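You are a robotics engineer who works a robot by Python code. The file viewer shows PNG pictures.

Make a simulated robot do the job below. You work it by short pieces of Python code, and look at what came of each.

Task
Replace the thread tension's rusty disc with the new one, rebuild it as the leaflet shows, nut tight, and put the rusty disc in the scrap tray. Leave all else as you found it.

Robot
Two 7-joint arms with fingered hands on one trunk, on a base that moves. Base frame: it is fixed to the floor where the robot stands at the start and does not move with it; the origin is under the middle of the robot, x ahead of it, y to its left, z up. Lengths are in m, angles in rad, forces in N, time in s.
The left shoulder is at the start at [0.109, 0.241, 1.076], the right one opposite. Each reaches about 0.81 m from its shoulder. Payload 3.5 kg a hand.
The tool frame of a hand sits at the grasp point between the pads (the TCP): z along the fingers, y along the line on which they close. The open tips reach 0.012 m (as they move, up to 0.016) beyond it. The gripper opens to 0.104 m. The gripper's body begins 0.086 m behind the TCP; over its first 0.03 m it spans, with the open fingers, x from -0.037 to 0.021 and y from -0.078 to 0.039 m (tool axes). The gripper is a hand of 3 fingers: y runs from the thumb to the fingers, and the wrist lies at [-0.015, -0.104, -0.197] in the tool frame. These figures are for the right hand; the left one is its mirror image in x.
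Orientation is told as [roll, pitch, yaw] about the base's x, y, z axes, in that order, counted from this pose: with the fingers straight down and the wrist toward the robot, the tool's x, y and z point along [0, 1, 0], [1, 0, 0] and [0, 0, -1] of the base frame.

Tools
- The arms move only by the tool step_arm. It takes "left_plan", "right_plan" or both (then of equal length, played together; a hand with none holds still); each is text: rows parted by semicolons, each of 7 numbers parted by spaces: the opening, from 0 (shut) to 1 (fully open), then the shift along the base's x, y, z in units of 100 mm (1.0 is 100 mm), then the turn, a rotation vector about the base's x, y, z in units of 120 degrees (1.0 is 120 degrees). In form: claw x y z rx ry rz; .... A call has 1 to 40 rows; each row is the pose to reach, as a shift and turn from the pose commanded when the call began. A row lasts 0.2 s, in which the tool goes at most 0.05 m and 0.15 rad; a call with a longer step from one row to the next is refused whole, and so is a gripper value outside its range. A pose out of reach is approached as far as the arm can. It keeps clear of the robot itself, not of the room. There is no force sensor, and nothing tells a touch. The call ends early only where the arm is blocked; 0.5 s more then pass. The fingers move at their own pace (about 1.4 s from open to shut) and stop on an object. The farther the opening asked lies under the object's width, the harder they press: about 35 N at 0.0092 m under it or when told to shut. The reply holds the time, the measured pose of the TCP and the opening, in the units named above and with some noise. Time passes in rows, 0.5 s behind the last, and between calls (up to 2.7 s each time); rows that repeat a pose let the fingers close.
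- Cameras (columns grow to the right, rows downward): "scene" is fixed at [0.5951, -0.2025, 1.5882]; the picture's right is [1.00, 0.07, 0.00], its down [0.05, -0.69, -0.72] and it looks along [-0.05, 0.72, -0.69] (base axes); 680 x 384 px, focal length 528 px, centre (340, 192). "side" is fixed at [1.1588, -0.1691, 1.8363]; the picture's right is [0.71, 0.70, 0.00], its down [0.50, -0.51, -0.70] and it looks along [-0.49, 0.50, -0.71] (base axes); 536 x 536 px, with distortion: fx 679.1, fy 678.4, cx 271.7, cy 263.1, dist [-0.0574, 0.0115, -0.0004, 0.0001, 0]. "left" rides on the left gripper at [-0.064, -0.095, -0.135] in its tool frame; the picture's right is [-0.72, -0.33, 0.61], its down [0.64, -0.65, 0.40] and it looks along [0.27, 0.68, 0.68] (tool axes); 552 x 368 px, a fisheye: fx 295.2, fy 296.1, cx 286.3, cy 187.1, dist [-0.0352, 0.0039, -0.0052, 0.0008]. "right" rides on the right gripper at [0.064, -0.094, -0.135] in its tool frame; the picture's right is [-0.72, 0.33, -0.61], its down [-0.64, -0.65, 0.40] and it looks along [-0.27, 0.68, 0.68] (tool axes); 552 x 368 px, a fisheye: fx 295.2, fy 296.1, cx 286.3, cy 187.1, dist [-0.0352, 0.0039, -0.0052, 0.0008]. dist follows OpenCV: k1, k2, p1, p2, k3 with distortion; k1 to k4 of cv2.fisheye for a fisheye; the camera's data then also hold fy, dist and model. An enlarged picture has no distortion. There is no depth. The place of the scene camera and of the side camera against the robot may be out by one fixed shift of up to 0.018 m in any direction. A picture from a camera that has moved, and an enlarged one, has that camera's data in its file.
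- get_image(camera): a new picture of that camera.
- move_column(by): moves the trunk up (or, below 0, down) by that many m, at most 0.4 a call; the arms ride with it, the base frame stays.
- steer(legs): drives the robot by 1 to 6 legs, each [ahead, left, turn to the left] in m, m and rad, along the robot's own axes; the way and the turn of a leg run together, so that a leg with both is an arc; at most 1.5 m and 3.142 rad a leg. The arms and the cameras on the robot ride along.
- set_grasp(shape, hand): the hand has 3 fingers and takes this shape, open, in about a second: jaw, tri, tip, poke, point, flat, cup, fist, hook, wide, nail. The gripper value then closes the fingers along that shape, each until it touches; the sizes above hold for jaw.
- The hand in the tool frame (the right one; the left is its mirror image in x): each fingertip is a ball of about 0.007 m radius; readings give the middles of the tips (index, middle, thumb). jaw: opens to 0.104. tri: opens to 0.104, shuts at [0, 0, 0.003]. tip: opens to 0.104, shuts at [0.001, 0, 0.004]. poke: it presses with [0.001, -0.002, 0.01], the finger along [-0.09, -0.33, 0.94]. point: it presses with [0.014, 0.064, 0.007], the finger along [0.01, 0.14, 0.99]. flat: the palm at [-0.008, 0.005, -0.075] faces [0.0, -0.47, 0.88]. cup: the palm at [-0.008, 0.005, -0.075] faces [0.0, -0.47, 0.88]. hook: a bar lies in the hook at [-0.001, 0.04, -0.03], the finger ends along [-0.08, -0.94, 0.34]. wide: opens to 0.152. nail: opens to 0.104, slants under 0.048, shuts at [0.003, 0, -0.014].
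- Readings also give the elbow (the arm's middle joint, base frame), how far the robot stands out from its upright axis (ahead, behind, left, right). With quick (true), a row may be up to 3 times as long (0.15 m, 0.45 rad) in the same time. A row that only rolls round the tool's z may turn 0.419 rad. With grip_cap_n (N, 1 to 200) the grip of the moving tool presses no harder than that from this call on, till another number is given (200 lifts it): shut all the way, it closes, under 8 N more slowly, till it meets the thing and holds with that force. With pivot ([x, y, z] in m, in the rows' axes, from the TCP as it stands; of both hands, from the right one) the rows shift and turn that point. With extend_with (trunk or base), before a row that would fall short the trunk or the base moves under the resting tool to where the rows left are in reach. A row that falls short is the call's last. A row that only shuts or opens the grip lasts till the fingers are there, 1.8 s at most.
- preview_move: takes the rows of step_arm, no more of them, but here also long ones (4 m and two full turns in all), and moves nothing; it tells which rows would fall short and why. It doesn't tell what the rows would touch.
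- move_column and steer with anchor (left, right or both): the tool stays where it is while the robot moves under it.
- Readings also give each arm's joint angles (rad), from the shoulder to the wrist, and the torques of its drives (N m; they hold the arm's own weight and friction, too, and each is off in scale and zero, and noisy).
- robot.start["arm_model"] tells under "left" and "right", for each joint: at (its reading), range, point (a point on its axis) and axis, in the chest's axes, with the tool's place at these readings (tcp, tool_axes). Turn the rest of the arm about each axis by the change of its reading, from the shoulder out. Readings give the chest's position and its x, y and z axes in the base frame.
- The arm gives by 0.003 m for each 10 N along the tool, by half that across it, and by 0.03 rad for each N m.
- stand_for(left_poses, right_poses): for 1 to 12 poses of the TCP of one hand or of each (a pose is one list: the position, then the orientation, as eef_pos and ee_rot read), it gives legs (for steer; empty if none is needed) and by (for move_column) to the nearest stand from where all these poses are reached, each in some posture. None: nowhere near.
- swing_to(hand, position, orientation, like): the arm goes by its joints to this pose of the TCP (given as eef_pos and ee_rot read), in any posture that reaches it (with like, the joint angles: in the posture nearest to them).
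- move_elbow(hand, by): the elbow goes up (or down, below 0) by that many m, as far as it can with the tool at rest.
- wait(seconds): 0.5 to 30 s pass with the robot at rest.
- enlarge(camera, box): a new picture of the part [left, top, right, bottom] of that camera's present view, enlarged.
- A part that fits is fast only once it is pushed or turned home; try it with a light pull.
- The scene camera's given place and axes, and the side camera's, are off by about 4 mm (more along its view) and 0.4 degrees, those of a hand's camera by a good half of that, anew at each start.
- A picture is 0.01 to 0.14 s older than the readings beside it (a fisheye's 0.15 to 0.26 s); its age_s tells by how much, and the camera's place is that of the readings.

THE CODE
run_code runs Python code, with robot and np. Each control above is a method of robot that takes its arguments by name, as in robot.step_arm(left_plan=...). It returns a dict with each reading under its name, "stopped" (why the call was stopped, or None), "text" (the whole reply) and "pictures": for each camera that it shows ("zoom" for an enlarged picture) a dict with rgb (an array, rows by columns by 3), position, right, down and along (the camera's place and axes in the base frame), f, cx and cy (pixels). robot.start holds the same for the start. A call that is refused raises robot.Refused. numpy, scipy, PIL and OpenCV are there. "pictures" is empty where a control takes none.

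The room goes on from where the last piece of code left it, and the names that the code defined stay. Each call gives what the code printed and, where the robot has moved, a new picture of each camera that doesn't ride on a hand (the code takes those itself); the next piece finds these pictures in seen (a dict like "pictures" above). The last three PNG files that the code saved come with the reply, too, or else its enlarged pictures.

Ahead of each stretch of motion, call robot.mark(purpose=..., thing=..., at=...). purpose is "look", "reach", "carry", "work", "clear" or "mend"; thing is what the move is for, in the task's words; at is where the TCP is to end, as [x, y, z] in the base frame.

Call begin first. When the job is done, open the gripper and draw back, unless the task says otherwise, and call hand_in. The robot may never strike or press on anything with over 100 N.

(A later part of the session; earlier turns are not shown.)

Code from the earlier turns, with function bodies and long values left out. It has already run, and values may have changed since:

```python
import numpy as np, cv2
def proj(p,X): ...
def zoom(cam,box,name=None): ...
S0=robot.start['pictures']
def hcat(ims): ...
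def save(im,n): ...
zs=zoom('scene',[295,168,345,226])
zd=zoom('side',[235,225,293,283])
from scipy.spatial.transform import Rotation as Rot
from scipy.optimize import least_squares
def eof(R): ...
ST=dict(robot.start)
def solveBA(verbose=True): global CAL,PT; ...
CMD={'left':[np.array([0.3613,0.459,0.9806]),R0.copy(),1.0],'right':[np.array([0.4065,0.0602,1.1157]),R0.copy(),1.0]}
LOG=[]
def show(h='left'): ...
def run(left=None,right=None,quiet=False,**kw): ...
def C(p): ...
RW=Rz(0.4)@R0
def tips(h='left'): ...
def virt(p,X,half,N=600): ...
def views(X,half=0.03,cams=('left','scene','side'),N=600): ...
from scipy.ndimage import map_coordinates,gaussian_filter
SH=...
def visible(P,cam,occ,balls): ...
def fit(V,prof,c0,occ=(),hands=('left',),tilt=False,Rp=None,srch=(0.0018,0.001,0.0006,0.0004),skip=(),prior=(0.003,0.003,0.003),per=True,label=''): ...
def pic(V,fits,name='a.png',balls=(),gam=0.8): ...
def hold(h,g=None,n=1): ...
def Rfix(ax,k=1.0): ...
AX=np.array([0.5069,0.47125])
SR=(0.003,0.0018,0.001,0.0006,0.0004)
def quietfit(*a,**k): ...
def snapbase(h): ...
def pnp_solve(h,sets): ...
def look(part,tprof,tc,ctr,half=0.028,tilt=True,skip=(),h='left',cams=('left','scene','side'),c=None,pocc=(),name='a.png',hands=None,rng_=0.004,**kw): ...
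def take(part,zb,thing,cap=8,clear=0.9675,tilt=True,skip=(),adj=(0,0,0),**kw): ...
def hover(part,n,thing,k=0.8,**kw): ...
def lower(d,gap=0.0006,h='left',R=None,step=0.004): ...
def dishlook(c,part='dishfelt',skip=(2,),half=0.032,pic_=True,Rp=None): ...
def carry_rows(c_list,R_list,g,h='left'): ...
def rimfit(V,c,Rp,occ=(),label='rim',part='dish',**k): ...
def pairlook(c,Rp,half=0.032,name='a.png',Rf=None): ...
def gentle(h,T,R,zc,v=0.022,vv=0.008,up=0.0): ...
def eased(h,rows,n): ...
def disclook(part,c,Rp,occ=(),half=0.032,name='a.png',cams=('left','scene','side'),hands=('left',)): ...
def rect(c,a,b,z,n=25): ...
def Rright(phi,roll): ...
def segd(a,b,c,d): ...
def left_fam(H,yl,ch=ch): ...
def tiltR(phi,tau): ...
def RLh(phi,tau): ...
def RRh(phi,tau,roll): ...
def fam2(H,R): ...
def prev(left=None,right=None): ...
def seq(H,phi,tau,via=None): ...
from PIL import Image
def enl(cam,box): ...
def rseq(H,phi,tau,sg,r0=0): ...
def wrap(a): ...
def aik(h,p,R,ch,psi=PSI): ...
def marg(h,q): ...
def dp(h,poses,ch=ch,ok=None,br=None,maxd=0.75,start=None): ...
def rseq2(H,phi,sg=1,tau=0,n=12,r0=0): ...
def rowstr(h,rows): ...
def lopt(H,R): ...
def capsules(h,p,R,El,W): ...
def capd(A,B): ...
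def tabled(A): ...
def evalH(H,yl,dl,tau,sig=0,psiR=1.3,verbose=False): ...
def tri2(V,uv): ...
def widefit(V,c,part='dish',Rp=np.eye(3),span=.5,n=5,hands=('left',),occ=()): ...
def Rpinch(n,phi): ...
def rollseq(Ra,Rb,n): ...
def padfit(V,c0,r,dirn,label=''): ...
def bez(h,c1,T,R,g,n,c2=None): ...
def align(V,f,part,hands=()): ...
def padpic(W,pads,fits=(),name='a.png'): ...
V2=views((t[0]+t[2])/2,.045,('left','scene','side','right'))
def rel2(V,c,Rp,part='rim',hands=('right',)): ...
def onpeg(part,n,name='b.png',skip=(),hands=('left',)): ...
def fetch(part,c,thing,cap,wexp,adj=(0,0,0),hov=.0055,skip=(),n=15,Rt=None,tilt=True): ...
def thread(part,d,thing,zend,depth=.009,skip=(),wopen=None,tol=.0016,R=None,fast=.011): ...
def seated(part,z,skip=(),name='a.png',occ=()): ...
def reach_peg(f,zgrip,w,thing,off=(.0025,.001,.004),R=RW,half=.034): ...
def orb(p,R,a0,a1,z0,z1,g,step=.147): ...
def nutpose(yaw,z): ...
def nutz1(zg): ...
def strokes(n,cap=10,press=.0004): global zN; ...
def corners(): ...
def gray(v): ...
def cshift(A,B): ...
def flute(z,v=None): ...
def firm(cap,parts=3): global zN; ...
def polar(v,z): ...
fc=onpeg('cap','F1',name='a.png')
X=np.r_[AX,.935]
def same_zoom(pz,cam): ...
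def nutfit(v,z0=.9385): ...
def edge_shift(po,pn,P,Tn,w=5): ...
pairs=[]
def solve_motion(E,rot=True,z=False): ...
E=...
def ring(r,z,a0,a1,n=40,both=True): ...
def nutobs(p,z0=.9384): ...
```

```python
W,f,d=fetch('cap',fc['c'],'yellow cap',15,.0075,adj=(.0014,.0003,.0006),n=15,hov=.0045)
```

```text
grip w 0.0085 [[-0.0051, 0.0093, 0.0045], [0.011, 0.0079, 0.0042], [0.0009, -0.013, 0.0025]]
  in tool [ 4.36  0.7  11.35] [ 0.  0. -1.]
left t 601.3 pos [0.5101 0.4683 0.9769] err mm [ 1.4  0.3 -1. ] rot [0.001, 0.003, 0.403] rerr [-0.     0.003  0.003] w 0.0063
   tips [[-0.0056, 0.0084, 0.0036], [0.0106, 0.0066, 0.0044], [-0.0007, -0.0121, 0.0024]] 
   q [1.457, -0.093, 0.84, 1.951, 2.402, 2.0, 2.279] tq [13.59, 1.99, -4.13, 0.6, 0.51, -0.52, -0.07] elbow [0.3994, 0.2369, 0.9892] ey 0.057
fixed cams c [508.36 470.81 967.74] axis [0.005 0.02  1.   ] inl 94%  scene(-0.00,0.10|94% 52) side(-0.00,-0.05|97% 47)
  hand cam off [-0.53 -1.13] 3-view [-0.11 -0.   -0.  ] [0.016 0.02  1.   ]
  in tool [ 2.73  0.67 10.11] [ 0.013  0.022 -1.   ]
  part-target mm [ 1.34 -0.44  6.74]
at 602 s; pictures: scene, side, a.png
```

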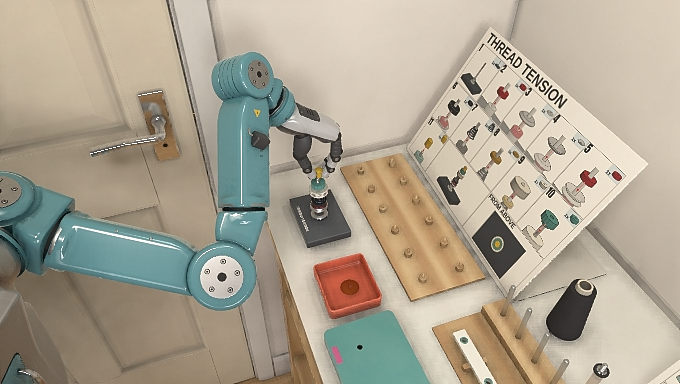

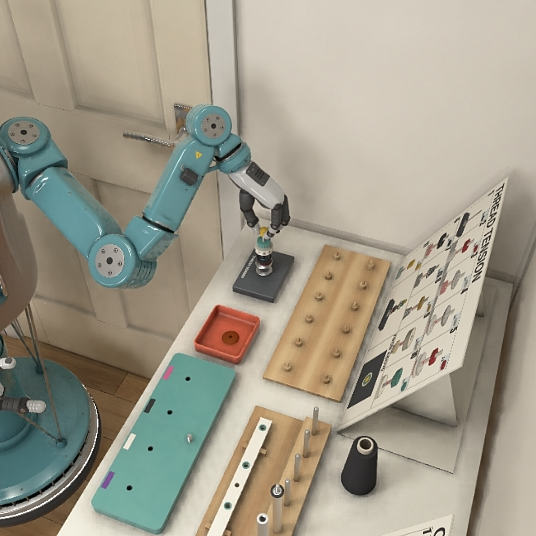

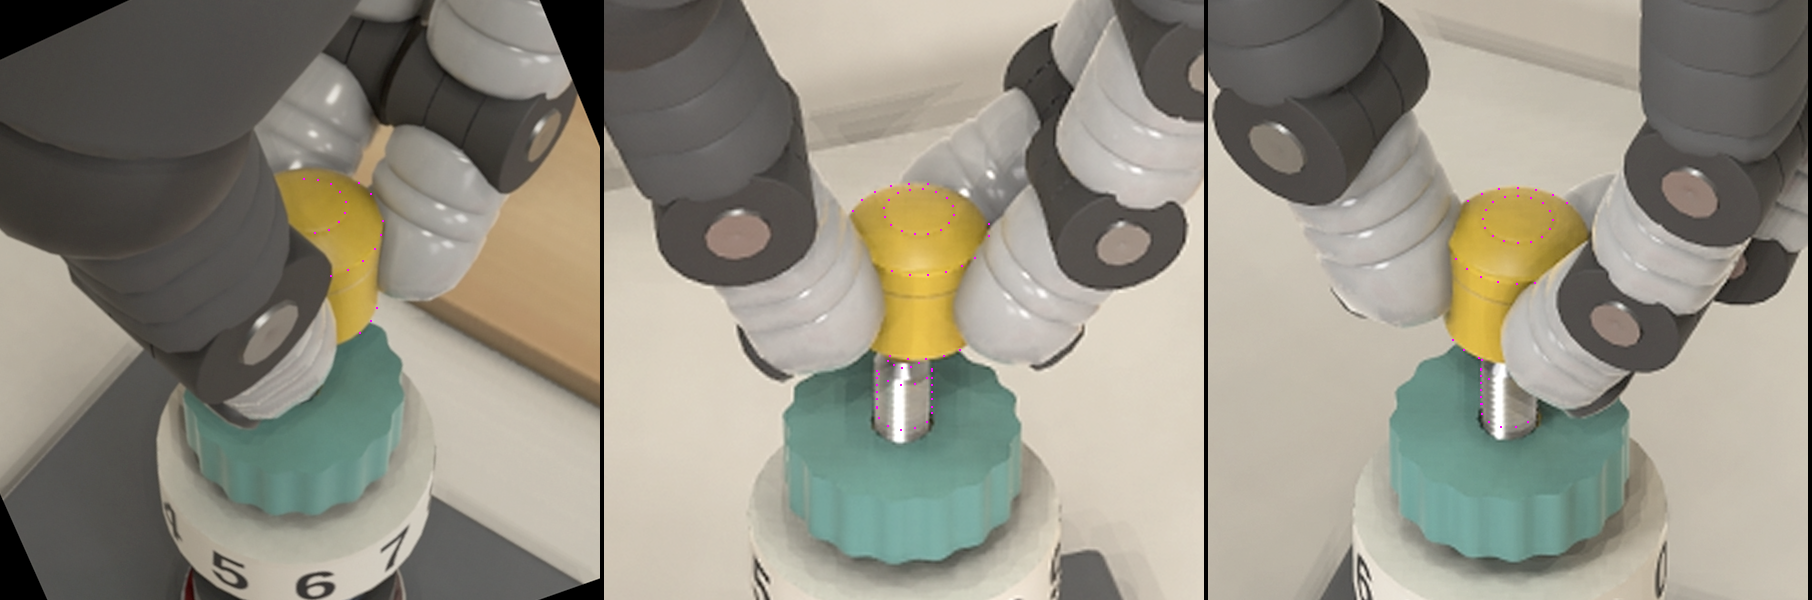

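```python
def caplook(z,name='a.png',tilt=True):
    V=views(np.r_[AX,z+.005],.028);f=fit(V[1:],SH['cap'],np.r_[AX,z],tilt=tilt,per=False,srch=SR,prior=(.001,.001,.003),label='cap');pic(V,[f],name);return f
p,R,g=CMD['left'];e=np.r_[-d[:2],0]
l=[(p+e+[0,0,-z],R,g) for z in(.0012,.0035,.0055,.0075,.0092,.0105)]
robot.mark(purpose='carry',thing='yellow cap onto the stud',at=list(l[-1][0]));run(l,quiet=True);show()
f=caplook(.9572,'b.png')
if np.linalg.norm(f['c'][:2]-AX)<.0009 and f['c'][2]<.959:
    p,R,g=CMD['left'];dz=f['c'][2]-.9534+.0012;l=[(p+[0,0,-dz*s],R,g) for s in(.3,.6,.85,1)]
    robot.mark(purpose='work',thing='press the yellow cap home',at=list(l[-1][0]));run(l,quiet=True);show();f=caplook(.9536)
```

```text
left t 603.5 pos [0.5079 0.4681 0.9685] err mm [ 0.6 -0.4  1.1] rot [0.001, 0.001, 0.403] rerr [0.001 0.001 0.003] w 0.0062
   tips [[-0.0059, 0.0066, 0.0027], [0.0111, 0.0077, 0.003], [-0.0011, -0.0078, 0.0004]] 
   q [1.421, -0.086, 0.84, 1.967, 2.436, 2.004, 2.29] tq [11.74, 0.71, -3.51, 0.58, 0.41, -0.5, -0.17] elbow [0.3983, 0.2341, 0.9743] ey 0.055
cap c [508.35 466.18 963.59] axis [0.18  0.052 0.982] inl 74%
at 604 s; pictures: scene, side, b.png
```

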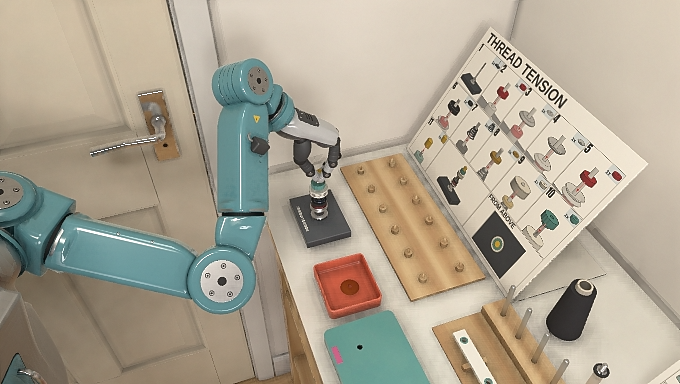

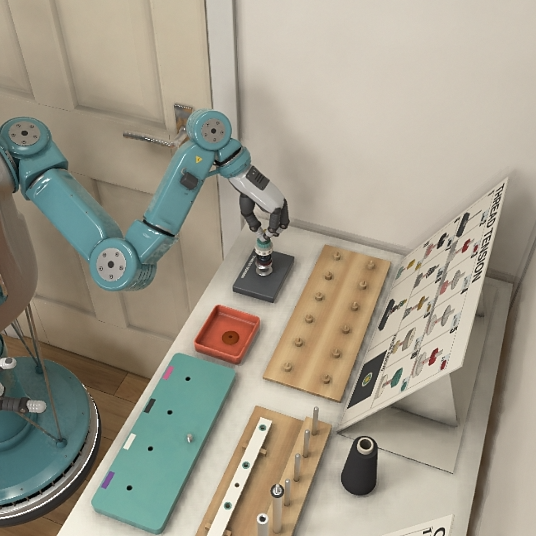

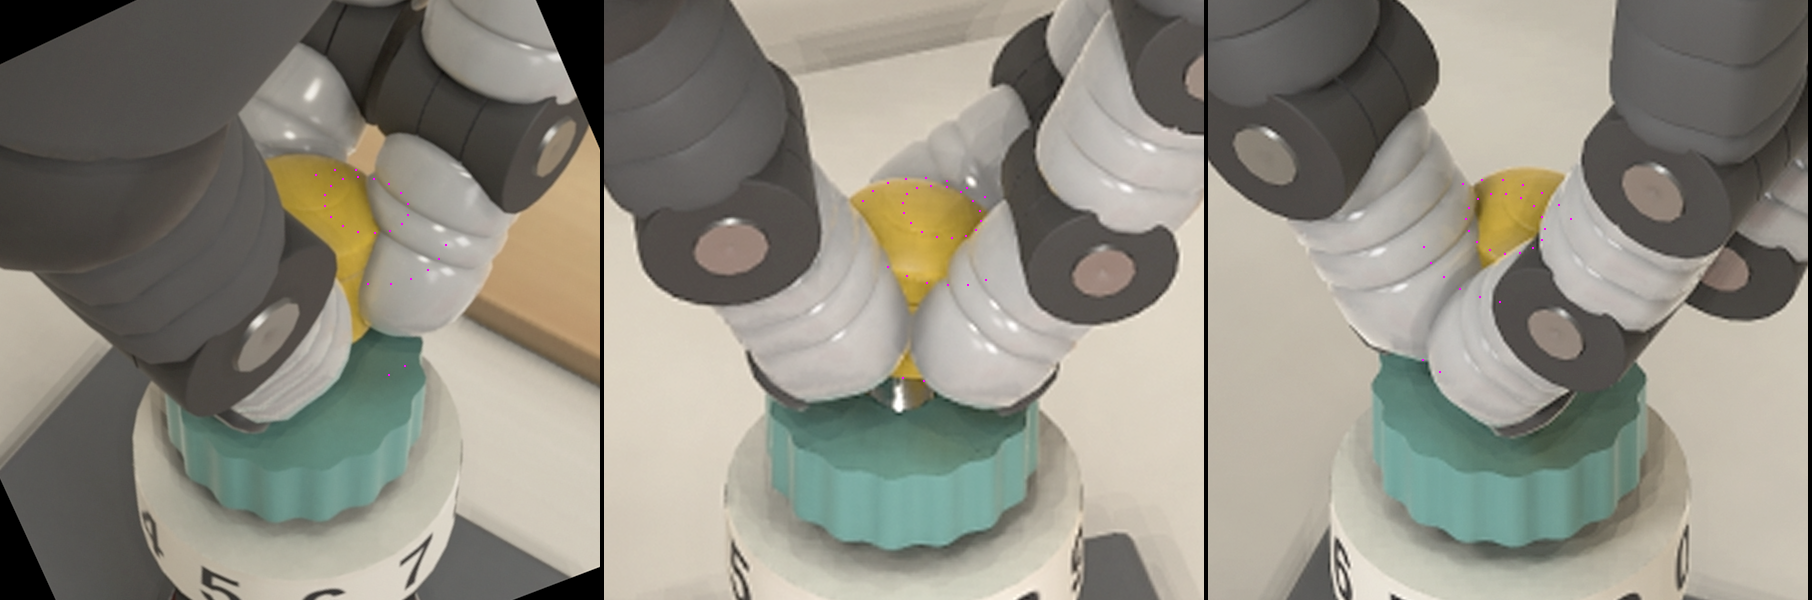

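```python
V=views(np.r_[AX,.9622],.028);tc=tri2(V[1:],[(314,208),(317,200)]);print('top centre',(tc-np.r_[AX,0])*1e3)
Vz=views(np.r_[AX,.965],.016,N=600)
def yfit(V,c0,ax0):
    """fit the cap so that it covers all yellow pixels and its outline hugs the unhidden edges"""
    return [quietfit(V,'cap',c0,Rp=Rfix(ax0).T,tilt=True,per=False,hands=(),srch=(.0006,.0004,.0003),prior=(.0004,.0004,.001))]
ft=dict(c=np.r_[AX,.9592],R=np.eye(3),prof=SH['cap'],occ=[],balls=[]);ft['prof']=np.array(SH['cap'])
pic(Vz,[ft],'a.png');print(SH['cap'])
```

```text
top centre [  0.9961   1.0976 973.7943]
[(0.0037, 0.0142), (0.0075, 0.0118), (0.0075, 0)]
at 607 s; pictures: a.png
```

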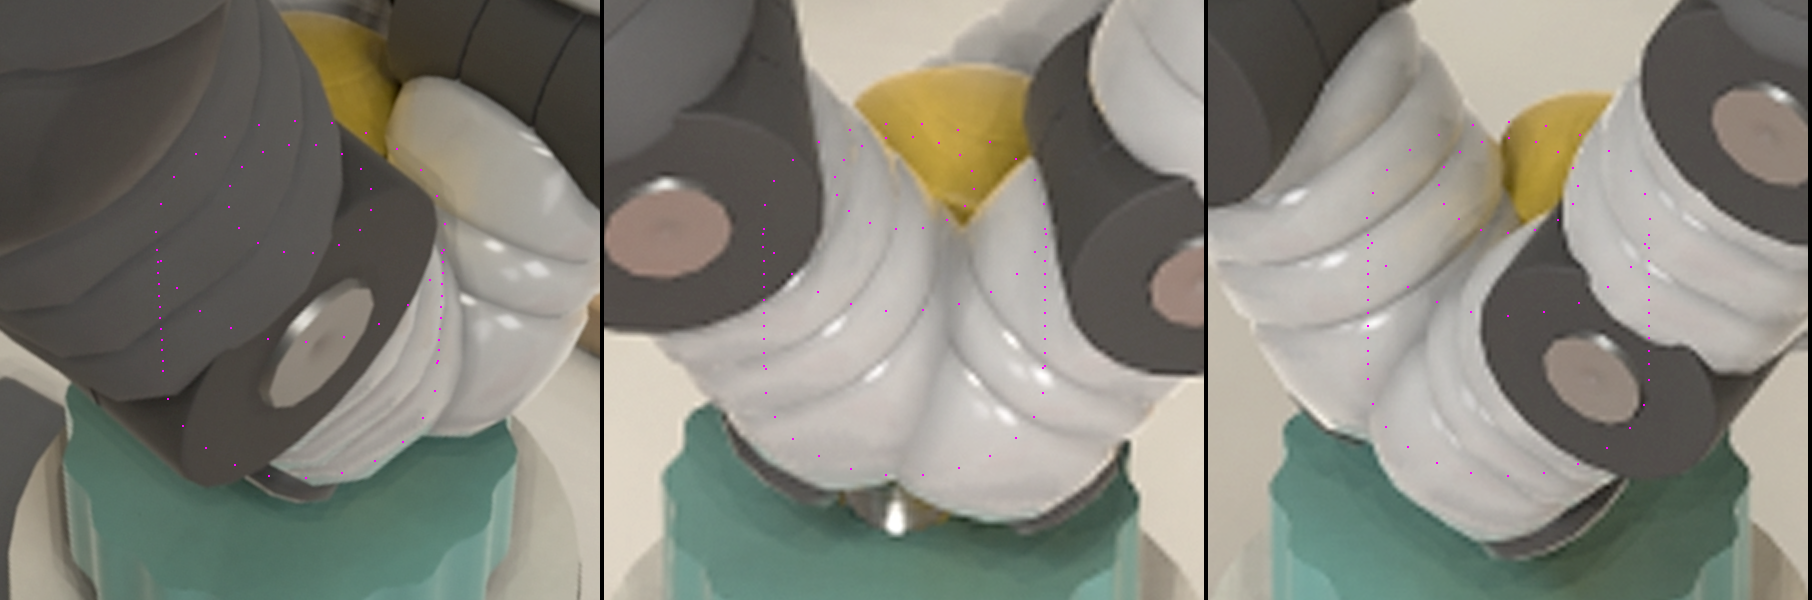

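```python
robot.mark(purpose='mend',thing='yellow cap',at=list(CMD['left'][0]))
run(hold('left'),quiet=True,grip_cap_n=3);show()
V=views(np.r_[AX,.965],.03);pic(V,[ft],'a.png',balls=tips())
V2=views(np.r_[AX,.95],.07,('scene','side','right'));pic(V2,[],'b.png')
```

```text
left t 607.9 pos [0.5081 0.4679 0.9681] err mm [ 0.8 -0.6  0.7] rot [0.001, 0.001, 0.403] rerr [0.001 0.001 0.003] w 0.0027
   tips [[-0.0056, 0.0017, 0.0016], [0.012, 0.0073, 0.0049], [-0.0008, -0.0058, 0.0004]] 
   q [1.419, -0.086, 0.84, 1.967, 2.436, 2.002, 2.29] tq [12.59, 1.58, -3.83, 0.2, 0.2, -0.3, -0.11] elbow [0.3983, 0.2341, 0.9743] ey 0.055
Traceback (most recent call last):
  File "code162", line 4, in <module>
    V2=views(np.r_[AX,.95],.07,('scene','side','right'));pic(V2,[],'b.png')
  File "code15", line 26, in views
    return [virt(snap(c,np.array(X),half*1.1),np.array(X),half,N) for c in cams]
                 ~~~~^^^^^^^^^^^^^^^^^^^^^^^^
  File "code30", line 21, in snap
    p=dict(zoom(cam,[max(0,u-hp),max(0,v-hp),min(W,u+hp),min(H,v+hp)]));p['cam']=cam
           ~~~~^^^^^^^^^^^^^^^^^^^^^^^^^^^^^^^^^^^^^^^^^^^^^^^^^^^^^^^
  File "code2", line 32, in zoom
    p=robot.enlarge(camera=cam,box=[int(round(b)) for b in box])['pictures']['zoom']
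      ~~~~~~~~~~~~~^^^^^^^^^^^^^^^^^^^^^^^^^^^^^^^^^^^^^^^^^^^^^
Refused: -23 is not a number from 0 to 552
at 609 s; pictures: scene, side, a.png
```

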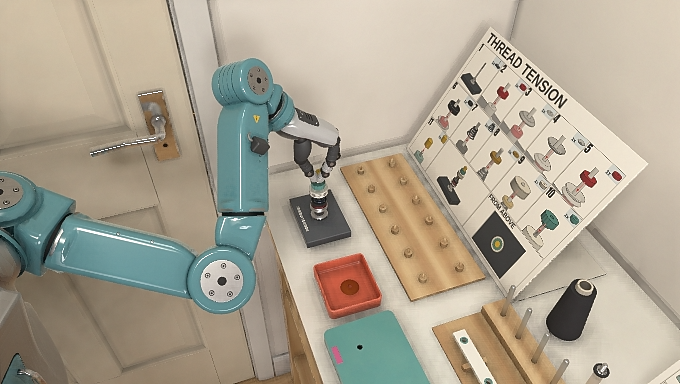

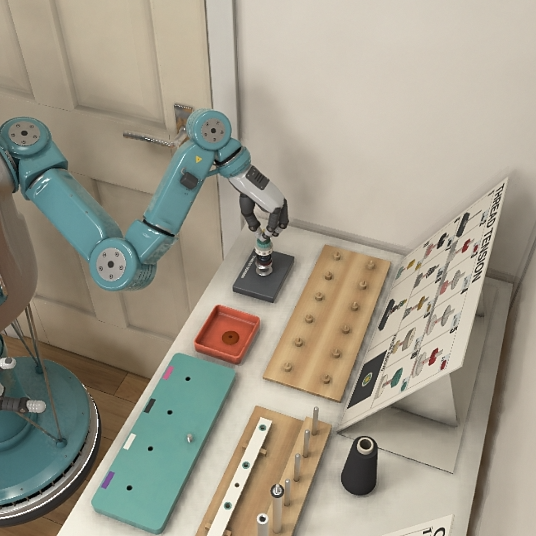

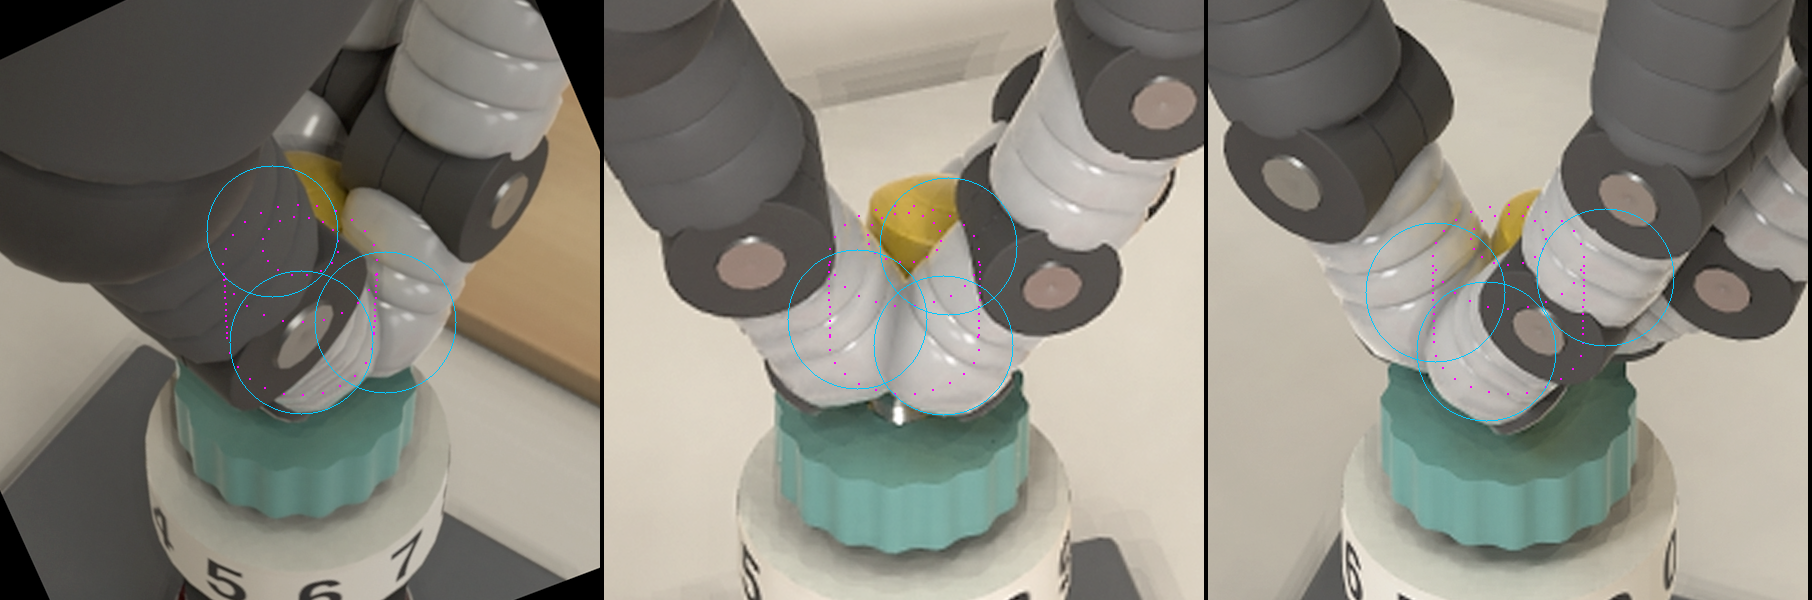

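```python
Vz=views(np.r_[AX[0]+.002,AX[1]+.003,.969],.014,N=600);Vy=views(np.r_[AX,.956],.014,N=600)
Image.fromarray(np.vstack([np.hstack([v['rgb'] for v in Vz]),np.hstack([255*(v['rgb']/255.)**.7 for v in Vy])]).astype(np.uint8)).save('a.png')
r=robot.get_image(camera='left');print(r['clock'] if 'clock' in r else r['text'])
```

```text
taken
at 613 s; pictures: a.png
```

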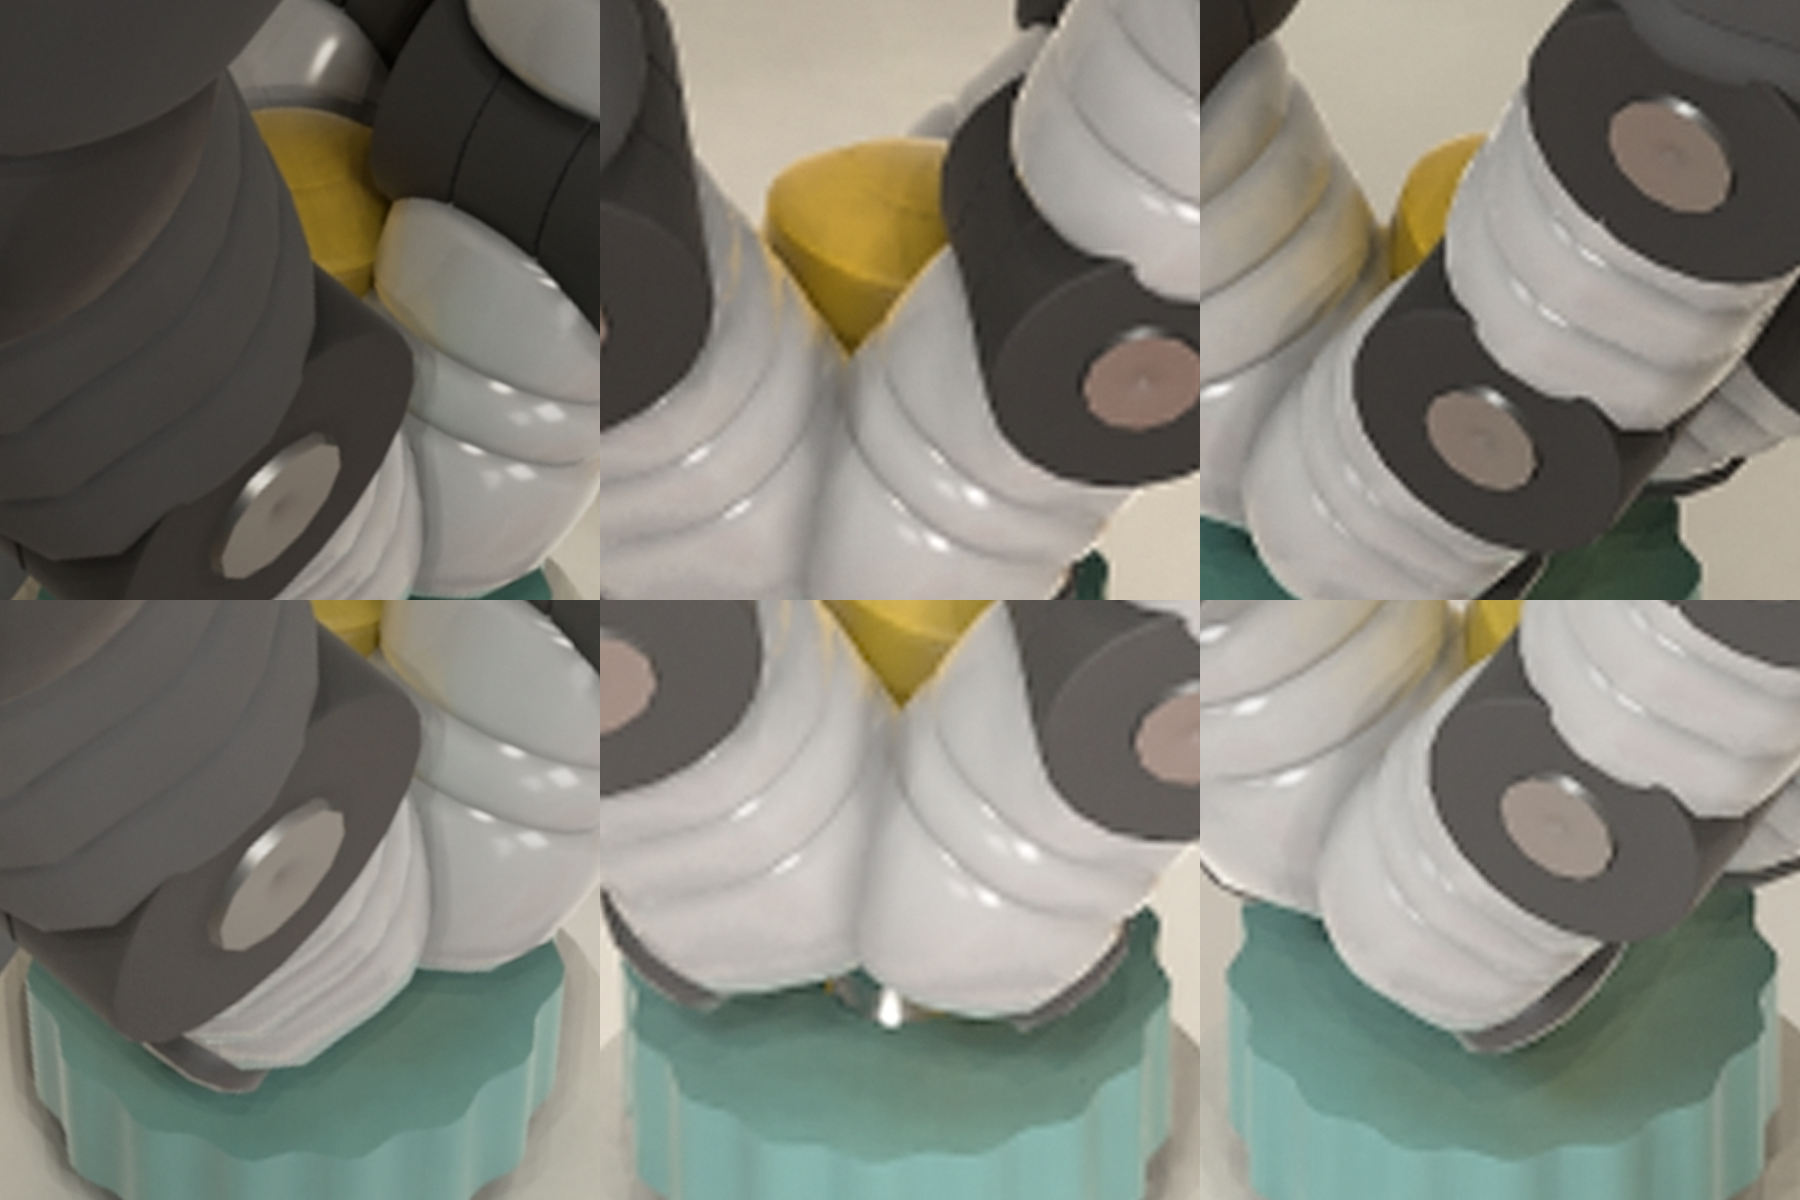

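```python
p,R,g=CMD['left'];l=[(p+[0,0,z],R,g) for z in(.0015,.003,.0045)]
robot.mark(purpose='mend',thing='yellow cap',at=list(l[-1][0]));run(l,quiet=True);show()
V=views(np.r_[AX,.968],.024);pic(V,[],'a.png')
```

```text
left t 614.4 pos [0.5073 0.4675 0.9715] err mm [-0.  -1.  -0.4] rot [0.001, 0.003, 0.403] rerr [-0.     0.003  0.003] w 0.0
   tips [[-0.0057, 0.0008, 0.0032], [0.0106, 0.0079, 0.0045], [-0.0011, -0.0066, 0.0013]] 
   q [1.429, -0.082, 0.834, 1.963, 2.428, 2.009, 2.29] tq [13.44, 1.77, -4.15, 0.25, 0.5, -0.4, -0.12] elbow [0.3954, 0.2389, 0.9786] ey 0.060
at 615 s; pictures: scene, side, a.png
```

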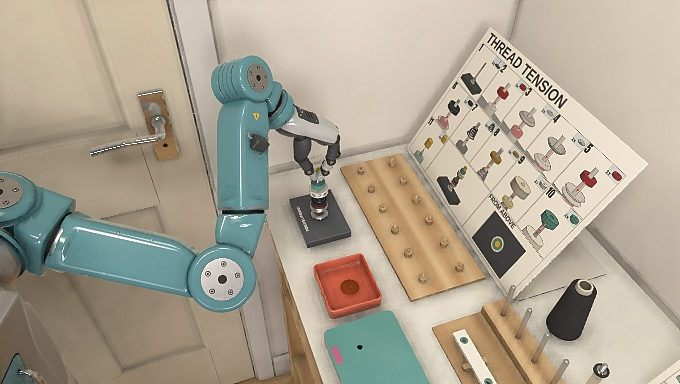

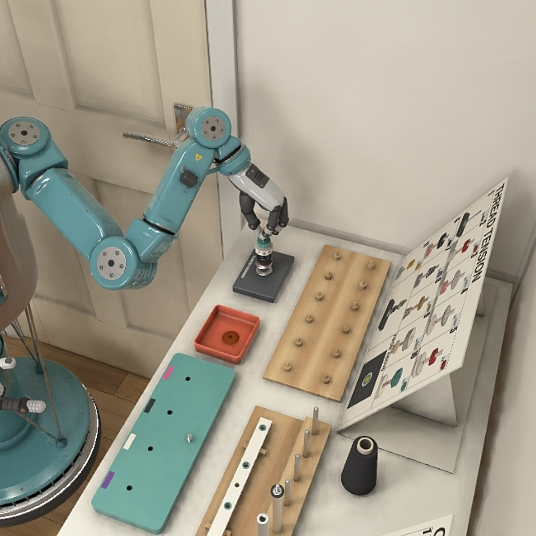

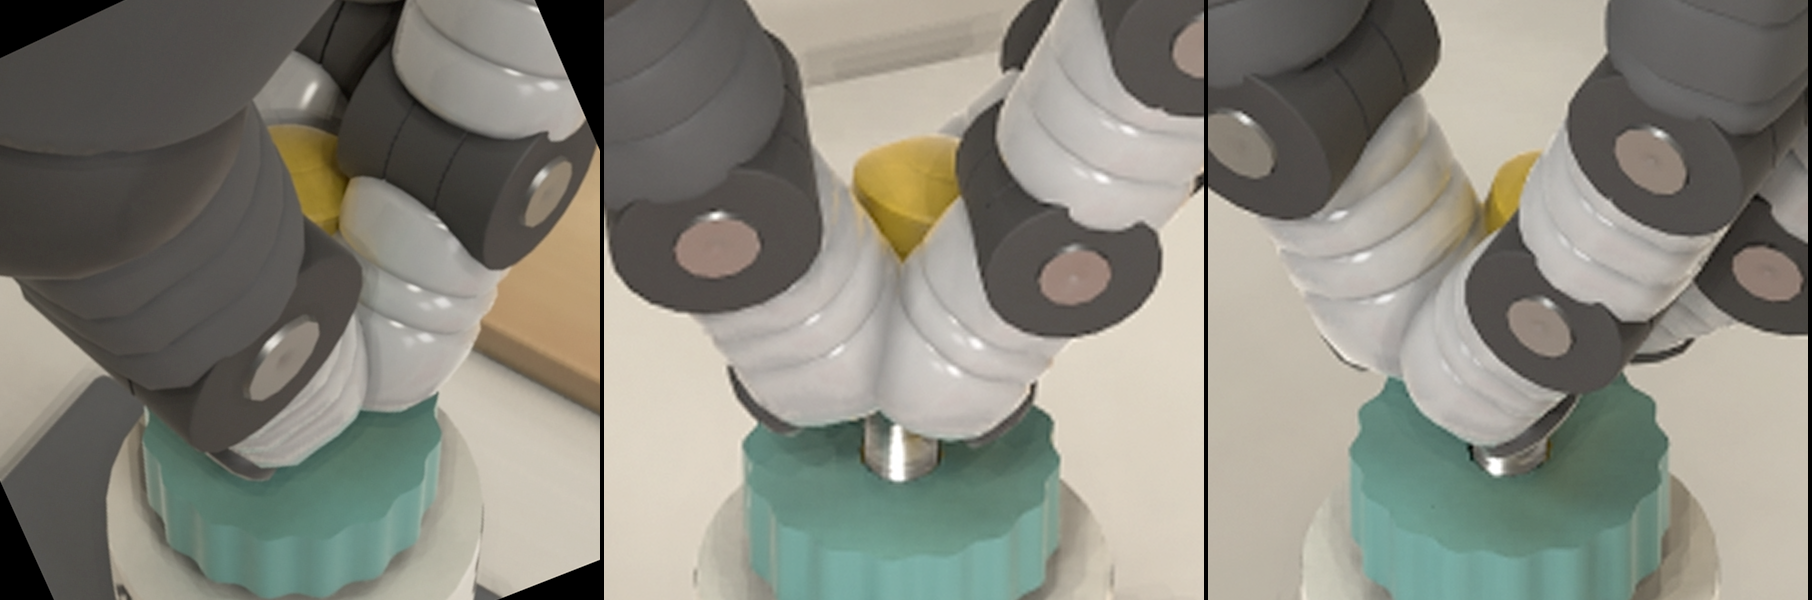

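```python
dd=np.array([.47,.88,0]);RT=Rot.from_rotvec(0.16*np.cross([0,0,1.],-dd)).as_matrix()@RW;print(RT@[0,0,-1])
SP=np.mean([PT[k][:2] for k in('N2','N3','F2','F3')],0);TP=np.r_[SP-(RW@[.0035,.001,0])[:2],.8745];print(SP,TP)
p,R,g=CMD['left'];up_=[(p+[0,0,z],R,g) for z in(.003,.007)];sv_=CMD['left'];CMD['left']=list(up_[-1])
l=bez('left',p+[.02,0,.035],TP,RT,0.0,14,TP+[-.005,0,.10]);CMD['left']=sv_
for x in l: print(np.round(x[0],3),end=' ')
print(prev(left=up_+l))
```

```text
[-0.0749 -0.1402  0.9873]
[0.6687 0.4882] [0.6691 0.4846 0.8745]
[0.511 0.469 0.982] [0.518 0.469 0.986] [0.528 0.47  0.988] [0.544 0.471 0.988] [0.565 0.473 0.985] [0.588 0.476 0.977] [0.612 0.478 0.965] [0.633 0.481 0.949] [0.649 0.483 0.931] [0.66  0.484 0.913] [0.665 0.484 0.898] [0.668 0.484 0.887] [0.669 0.485 0.88 ] [0.669 0.485 0.874] every row is in reach
at 617 s; pictures: scene, side
```

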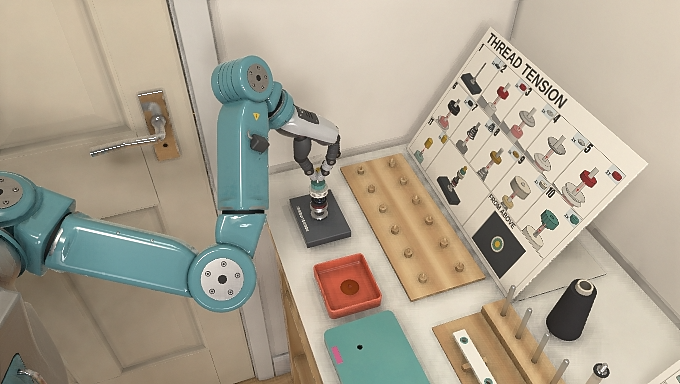

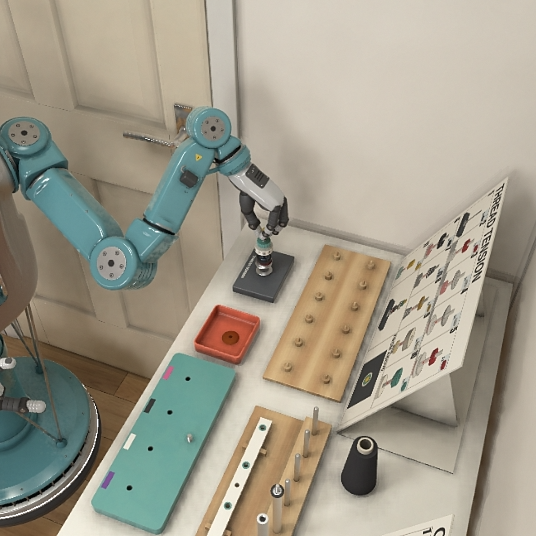

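```python
robot.mark(purpose='mend',thing='yellow cap to the parts board, to grip it anew',at=list(TP));run(up_+l,quiet=True);show()
V=views(np.r_[SP,.868],.03);pic(V,[],'a.png',balls=tips())
```

```text
left t 620.9 pos [0.6688 0.4852 0.874 ] err mm [-0.3  0.6 -0.5] rot [0.099, -0.123, 0.398] rerr [-0.002  0.     0.004] w 0.0
   tips [[-0.0057, 0.0008, 0.0032], [0.0106, 0.0079, 0.0045], [-0.0011, -0.0066, 0.0013]] 
   q [1.269, -0.03, 0.747, 1.386, 2.646, 1.367, 2.683] tq [15.38, 1.28, -3.16, 2.74, 0.32, -0.76, -0.1] elbow [0.3771, 0.2498, 0.933] ey 0.078
at 621 s; pictures: scene, side, a.png
```

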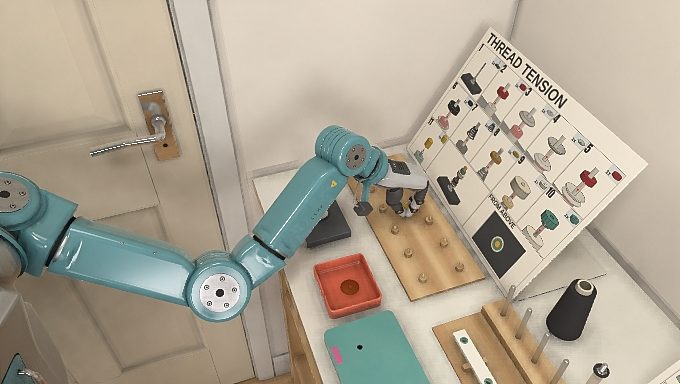

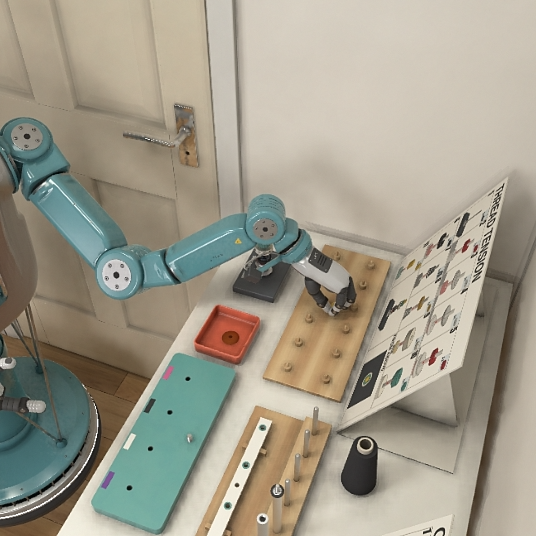

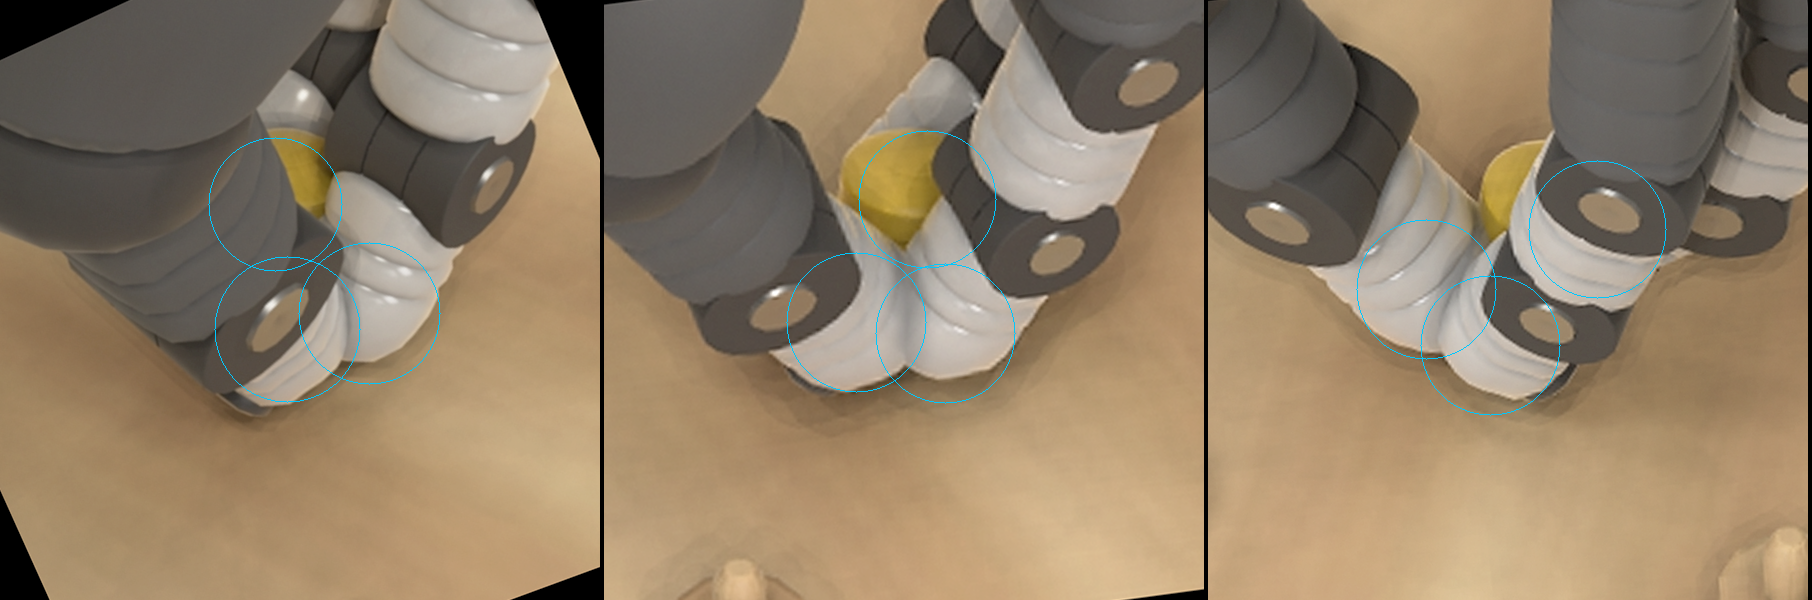

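```python
import inspect
V=views(np.array([0.6687,0.4882,0.870]),.03)
pic(V,[],'a.png')
print(ST['left_fingertips'],ST['left_eef_pos'],ST['left_width'])
```

```text
[[-0.0057, 0.0008, 0.0032], [0.0106, 0.0079, 0.0045], [-0.0011, -0.0066, 0.0013]] [0.6688, 0.4852, 0.874] 0.0
at 624 s; pictures: a.png
```

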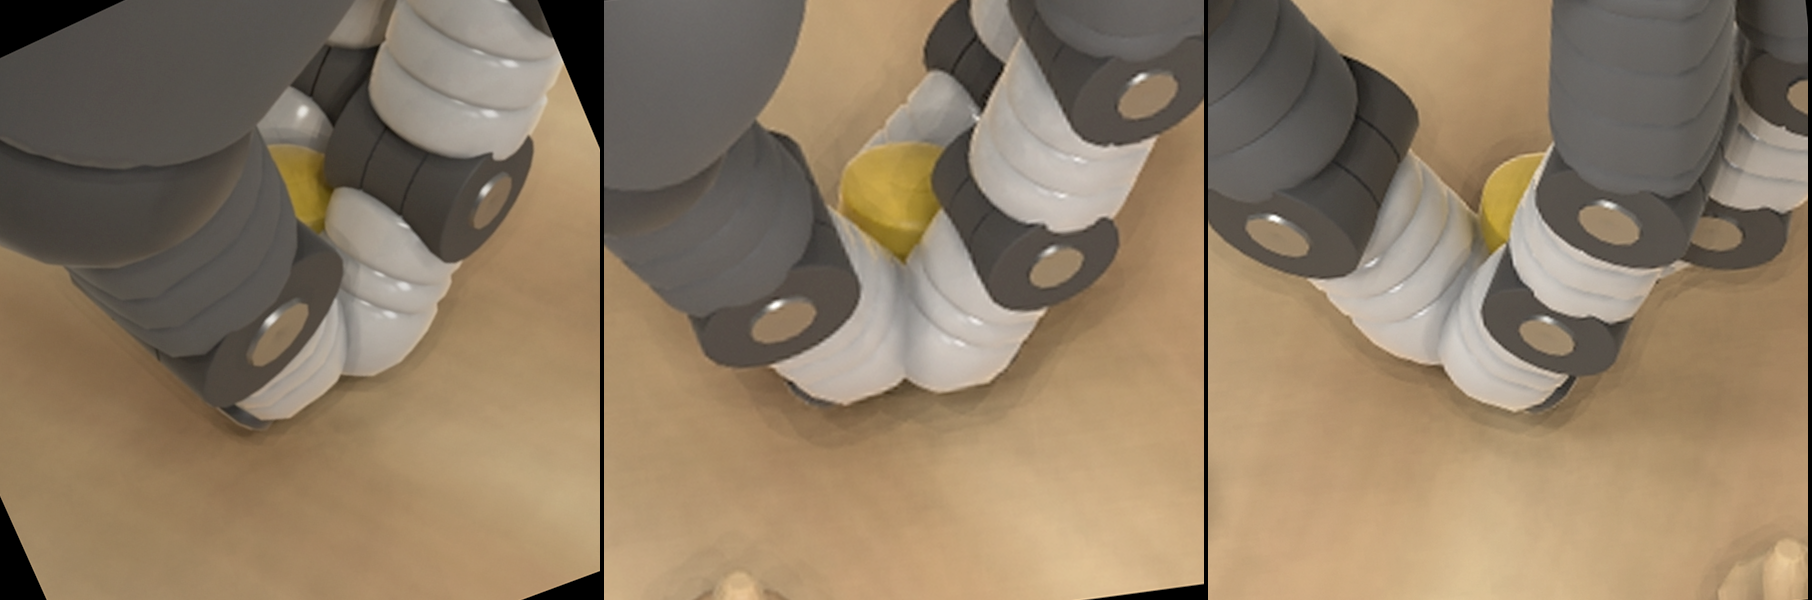

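```python
c0=tri2(V[1:],[(310,205),(345,215)]);print(c0)
V=views(c0,.018)
pic(V,[],'a.png',gam=.7)
print([np.round(t*1e3,1) for t in tips()])
```

```text
[0.6702 0.4937 0.8782]
[array([672. , 480.7, 870.4]), array([672.2, 498.5, 871.6]), array([663.3, 481.8, 871.8])]
at 626 s; pictures: a.png
```

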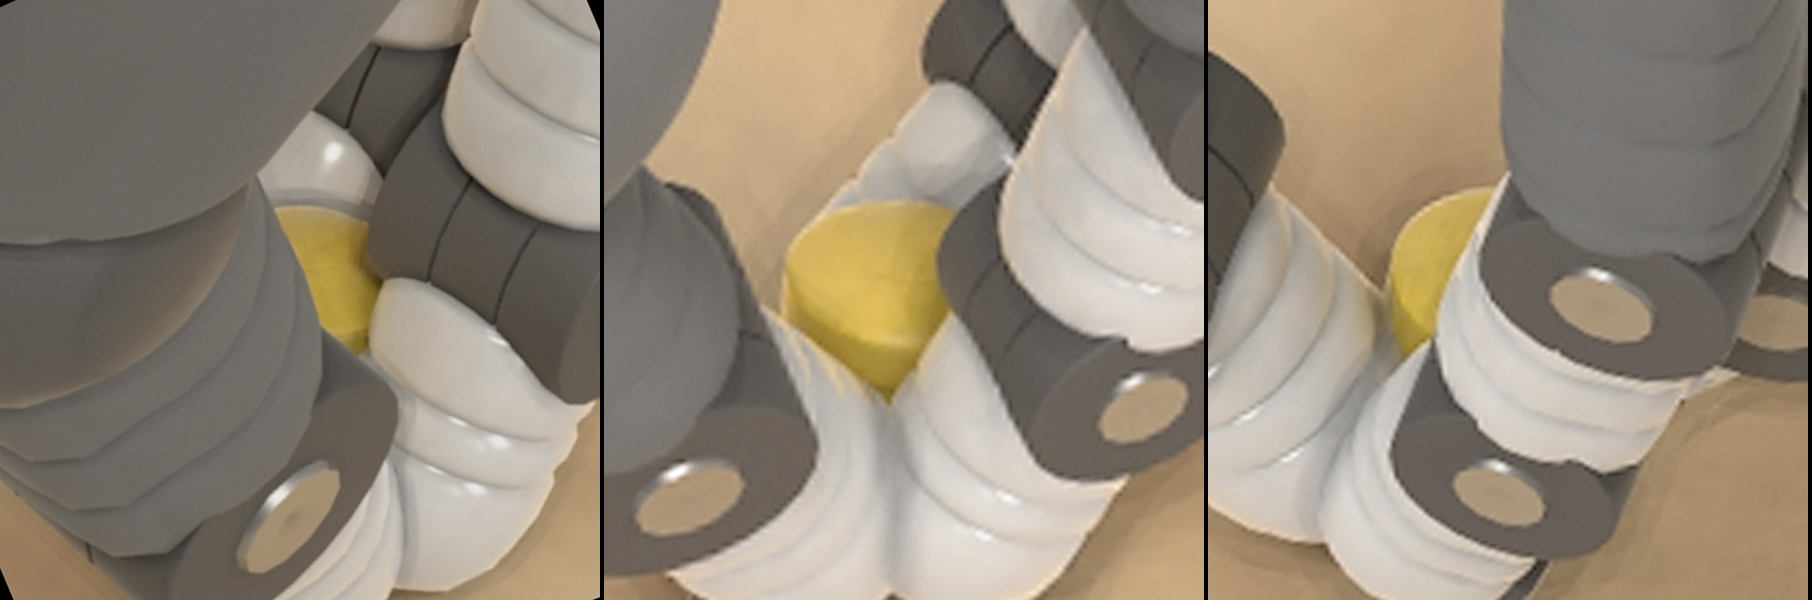

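```python
ax0=np.array([.1,.25,.96]);ax0/=np.linalg.norm(ax0)
f=widefit(V[1:],c0-0.0118*ax0,'cap',Rp=Rfix(ax0).T,span=.3,n=5)
pic(V,[f],'a.png',gam=.7)
print(np.degrees(np.arccos(f['R'][2,2])))
```

```text
cap c [669.51 497.16 863.01] axis [0.138 0.224 0.965] score 1.66
15.253816155699194
at 626 s; pictures: a.png
```

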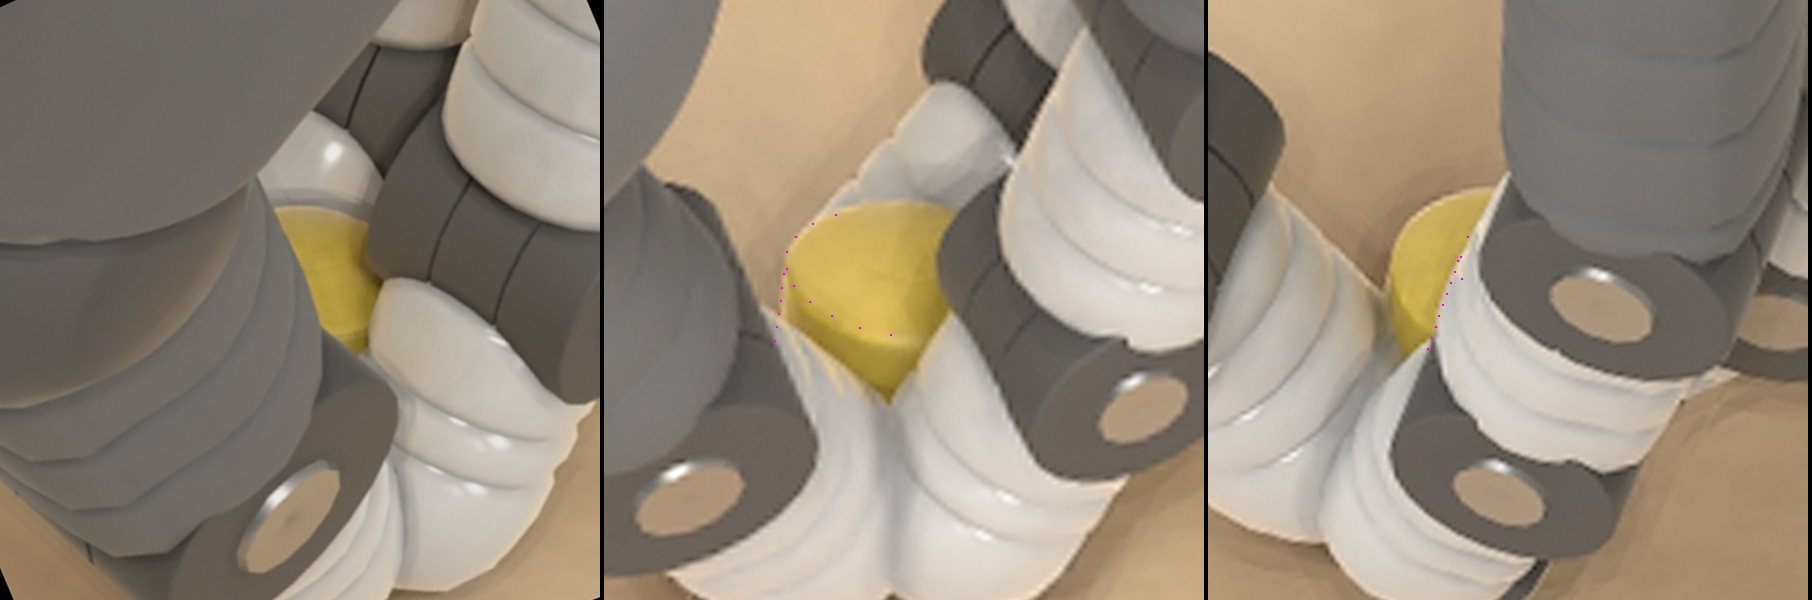

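```python
PT={1:[(788,265),(800,292),(830,320),(865,339),(900,346),(800,237),(822,217),(850,206),(900,201),(950,208)],2:[(1391,268),(1400,235),(1425,207),(1460,192),(1490,189),(1397,290),(1412,308),(1435,322)]}
th=np.linspace(0,2*np.pi,720)
def circ(x):
    R=Rot.from_rotvec([x[3],x[4],0]).as_matrix();return x[:3]+0.0075*np.c_[np.cos(th),np.sin(th),0*th]@R.T,R
def res(x):
    P,_=circ(x);o=[]
    for i,pts in PT.items():
        u=proj(V[i],P)
        for a,b in pts:o.append(np.linalg.norm(u-[a-604*i,b],axis=1).min())
    return np.array(o)
s=least_squares(res,np.r_[c0,-.25,.1],x_scale=[1e-3]*3+[.05]*2,diff_step=None,jac='3-point',method='trf');
from scipy.optimize import minimize
s=minimize(lambda y:(res(y*[1e-3,1e-3,1e-3,.1,.1])**2).sum(),np.r_[c0*1e3,-2.5,1],method='Powell');x=s.x*[1e-3,1e-3,1e-3,.1,.1]
P,Rc_=circ(x);print(x,Rc_[:,2],np.degrees(np.arccos(Rc_[2,2])),np.round(res(x),1))
cb=x[:3]-0.0118*Rc_[:,2];print('bottom',cb)
pic(V,[dict(c=cb,R=Rc_,prof=SH['cap'],occ=[],balls=[])],'a.png',gam=.7)
```

```text
[ 0.6707  0.494   0.8803 -0.1713  0.1017] [0.101  0.1701 0.9802] 11.412047381589582 [1.3 2.8 0.2 4.1 4.1 2.9 0.4 0.4 0.2 0.6 3.  0.3 1.  1.3 0.7 2.4 1.7 8.9]
bottom [0.6695 0.492  0.8687]
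at 626 s; pictures: a.png
```

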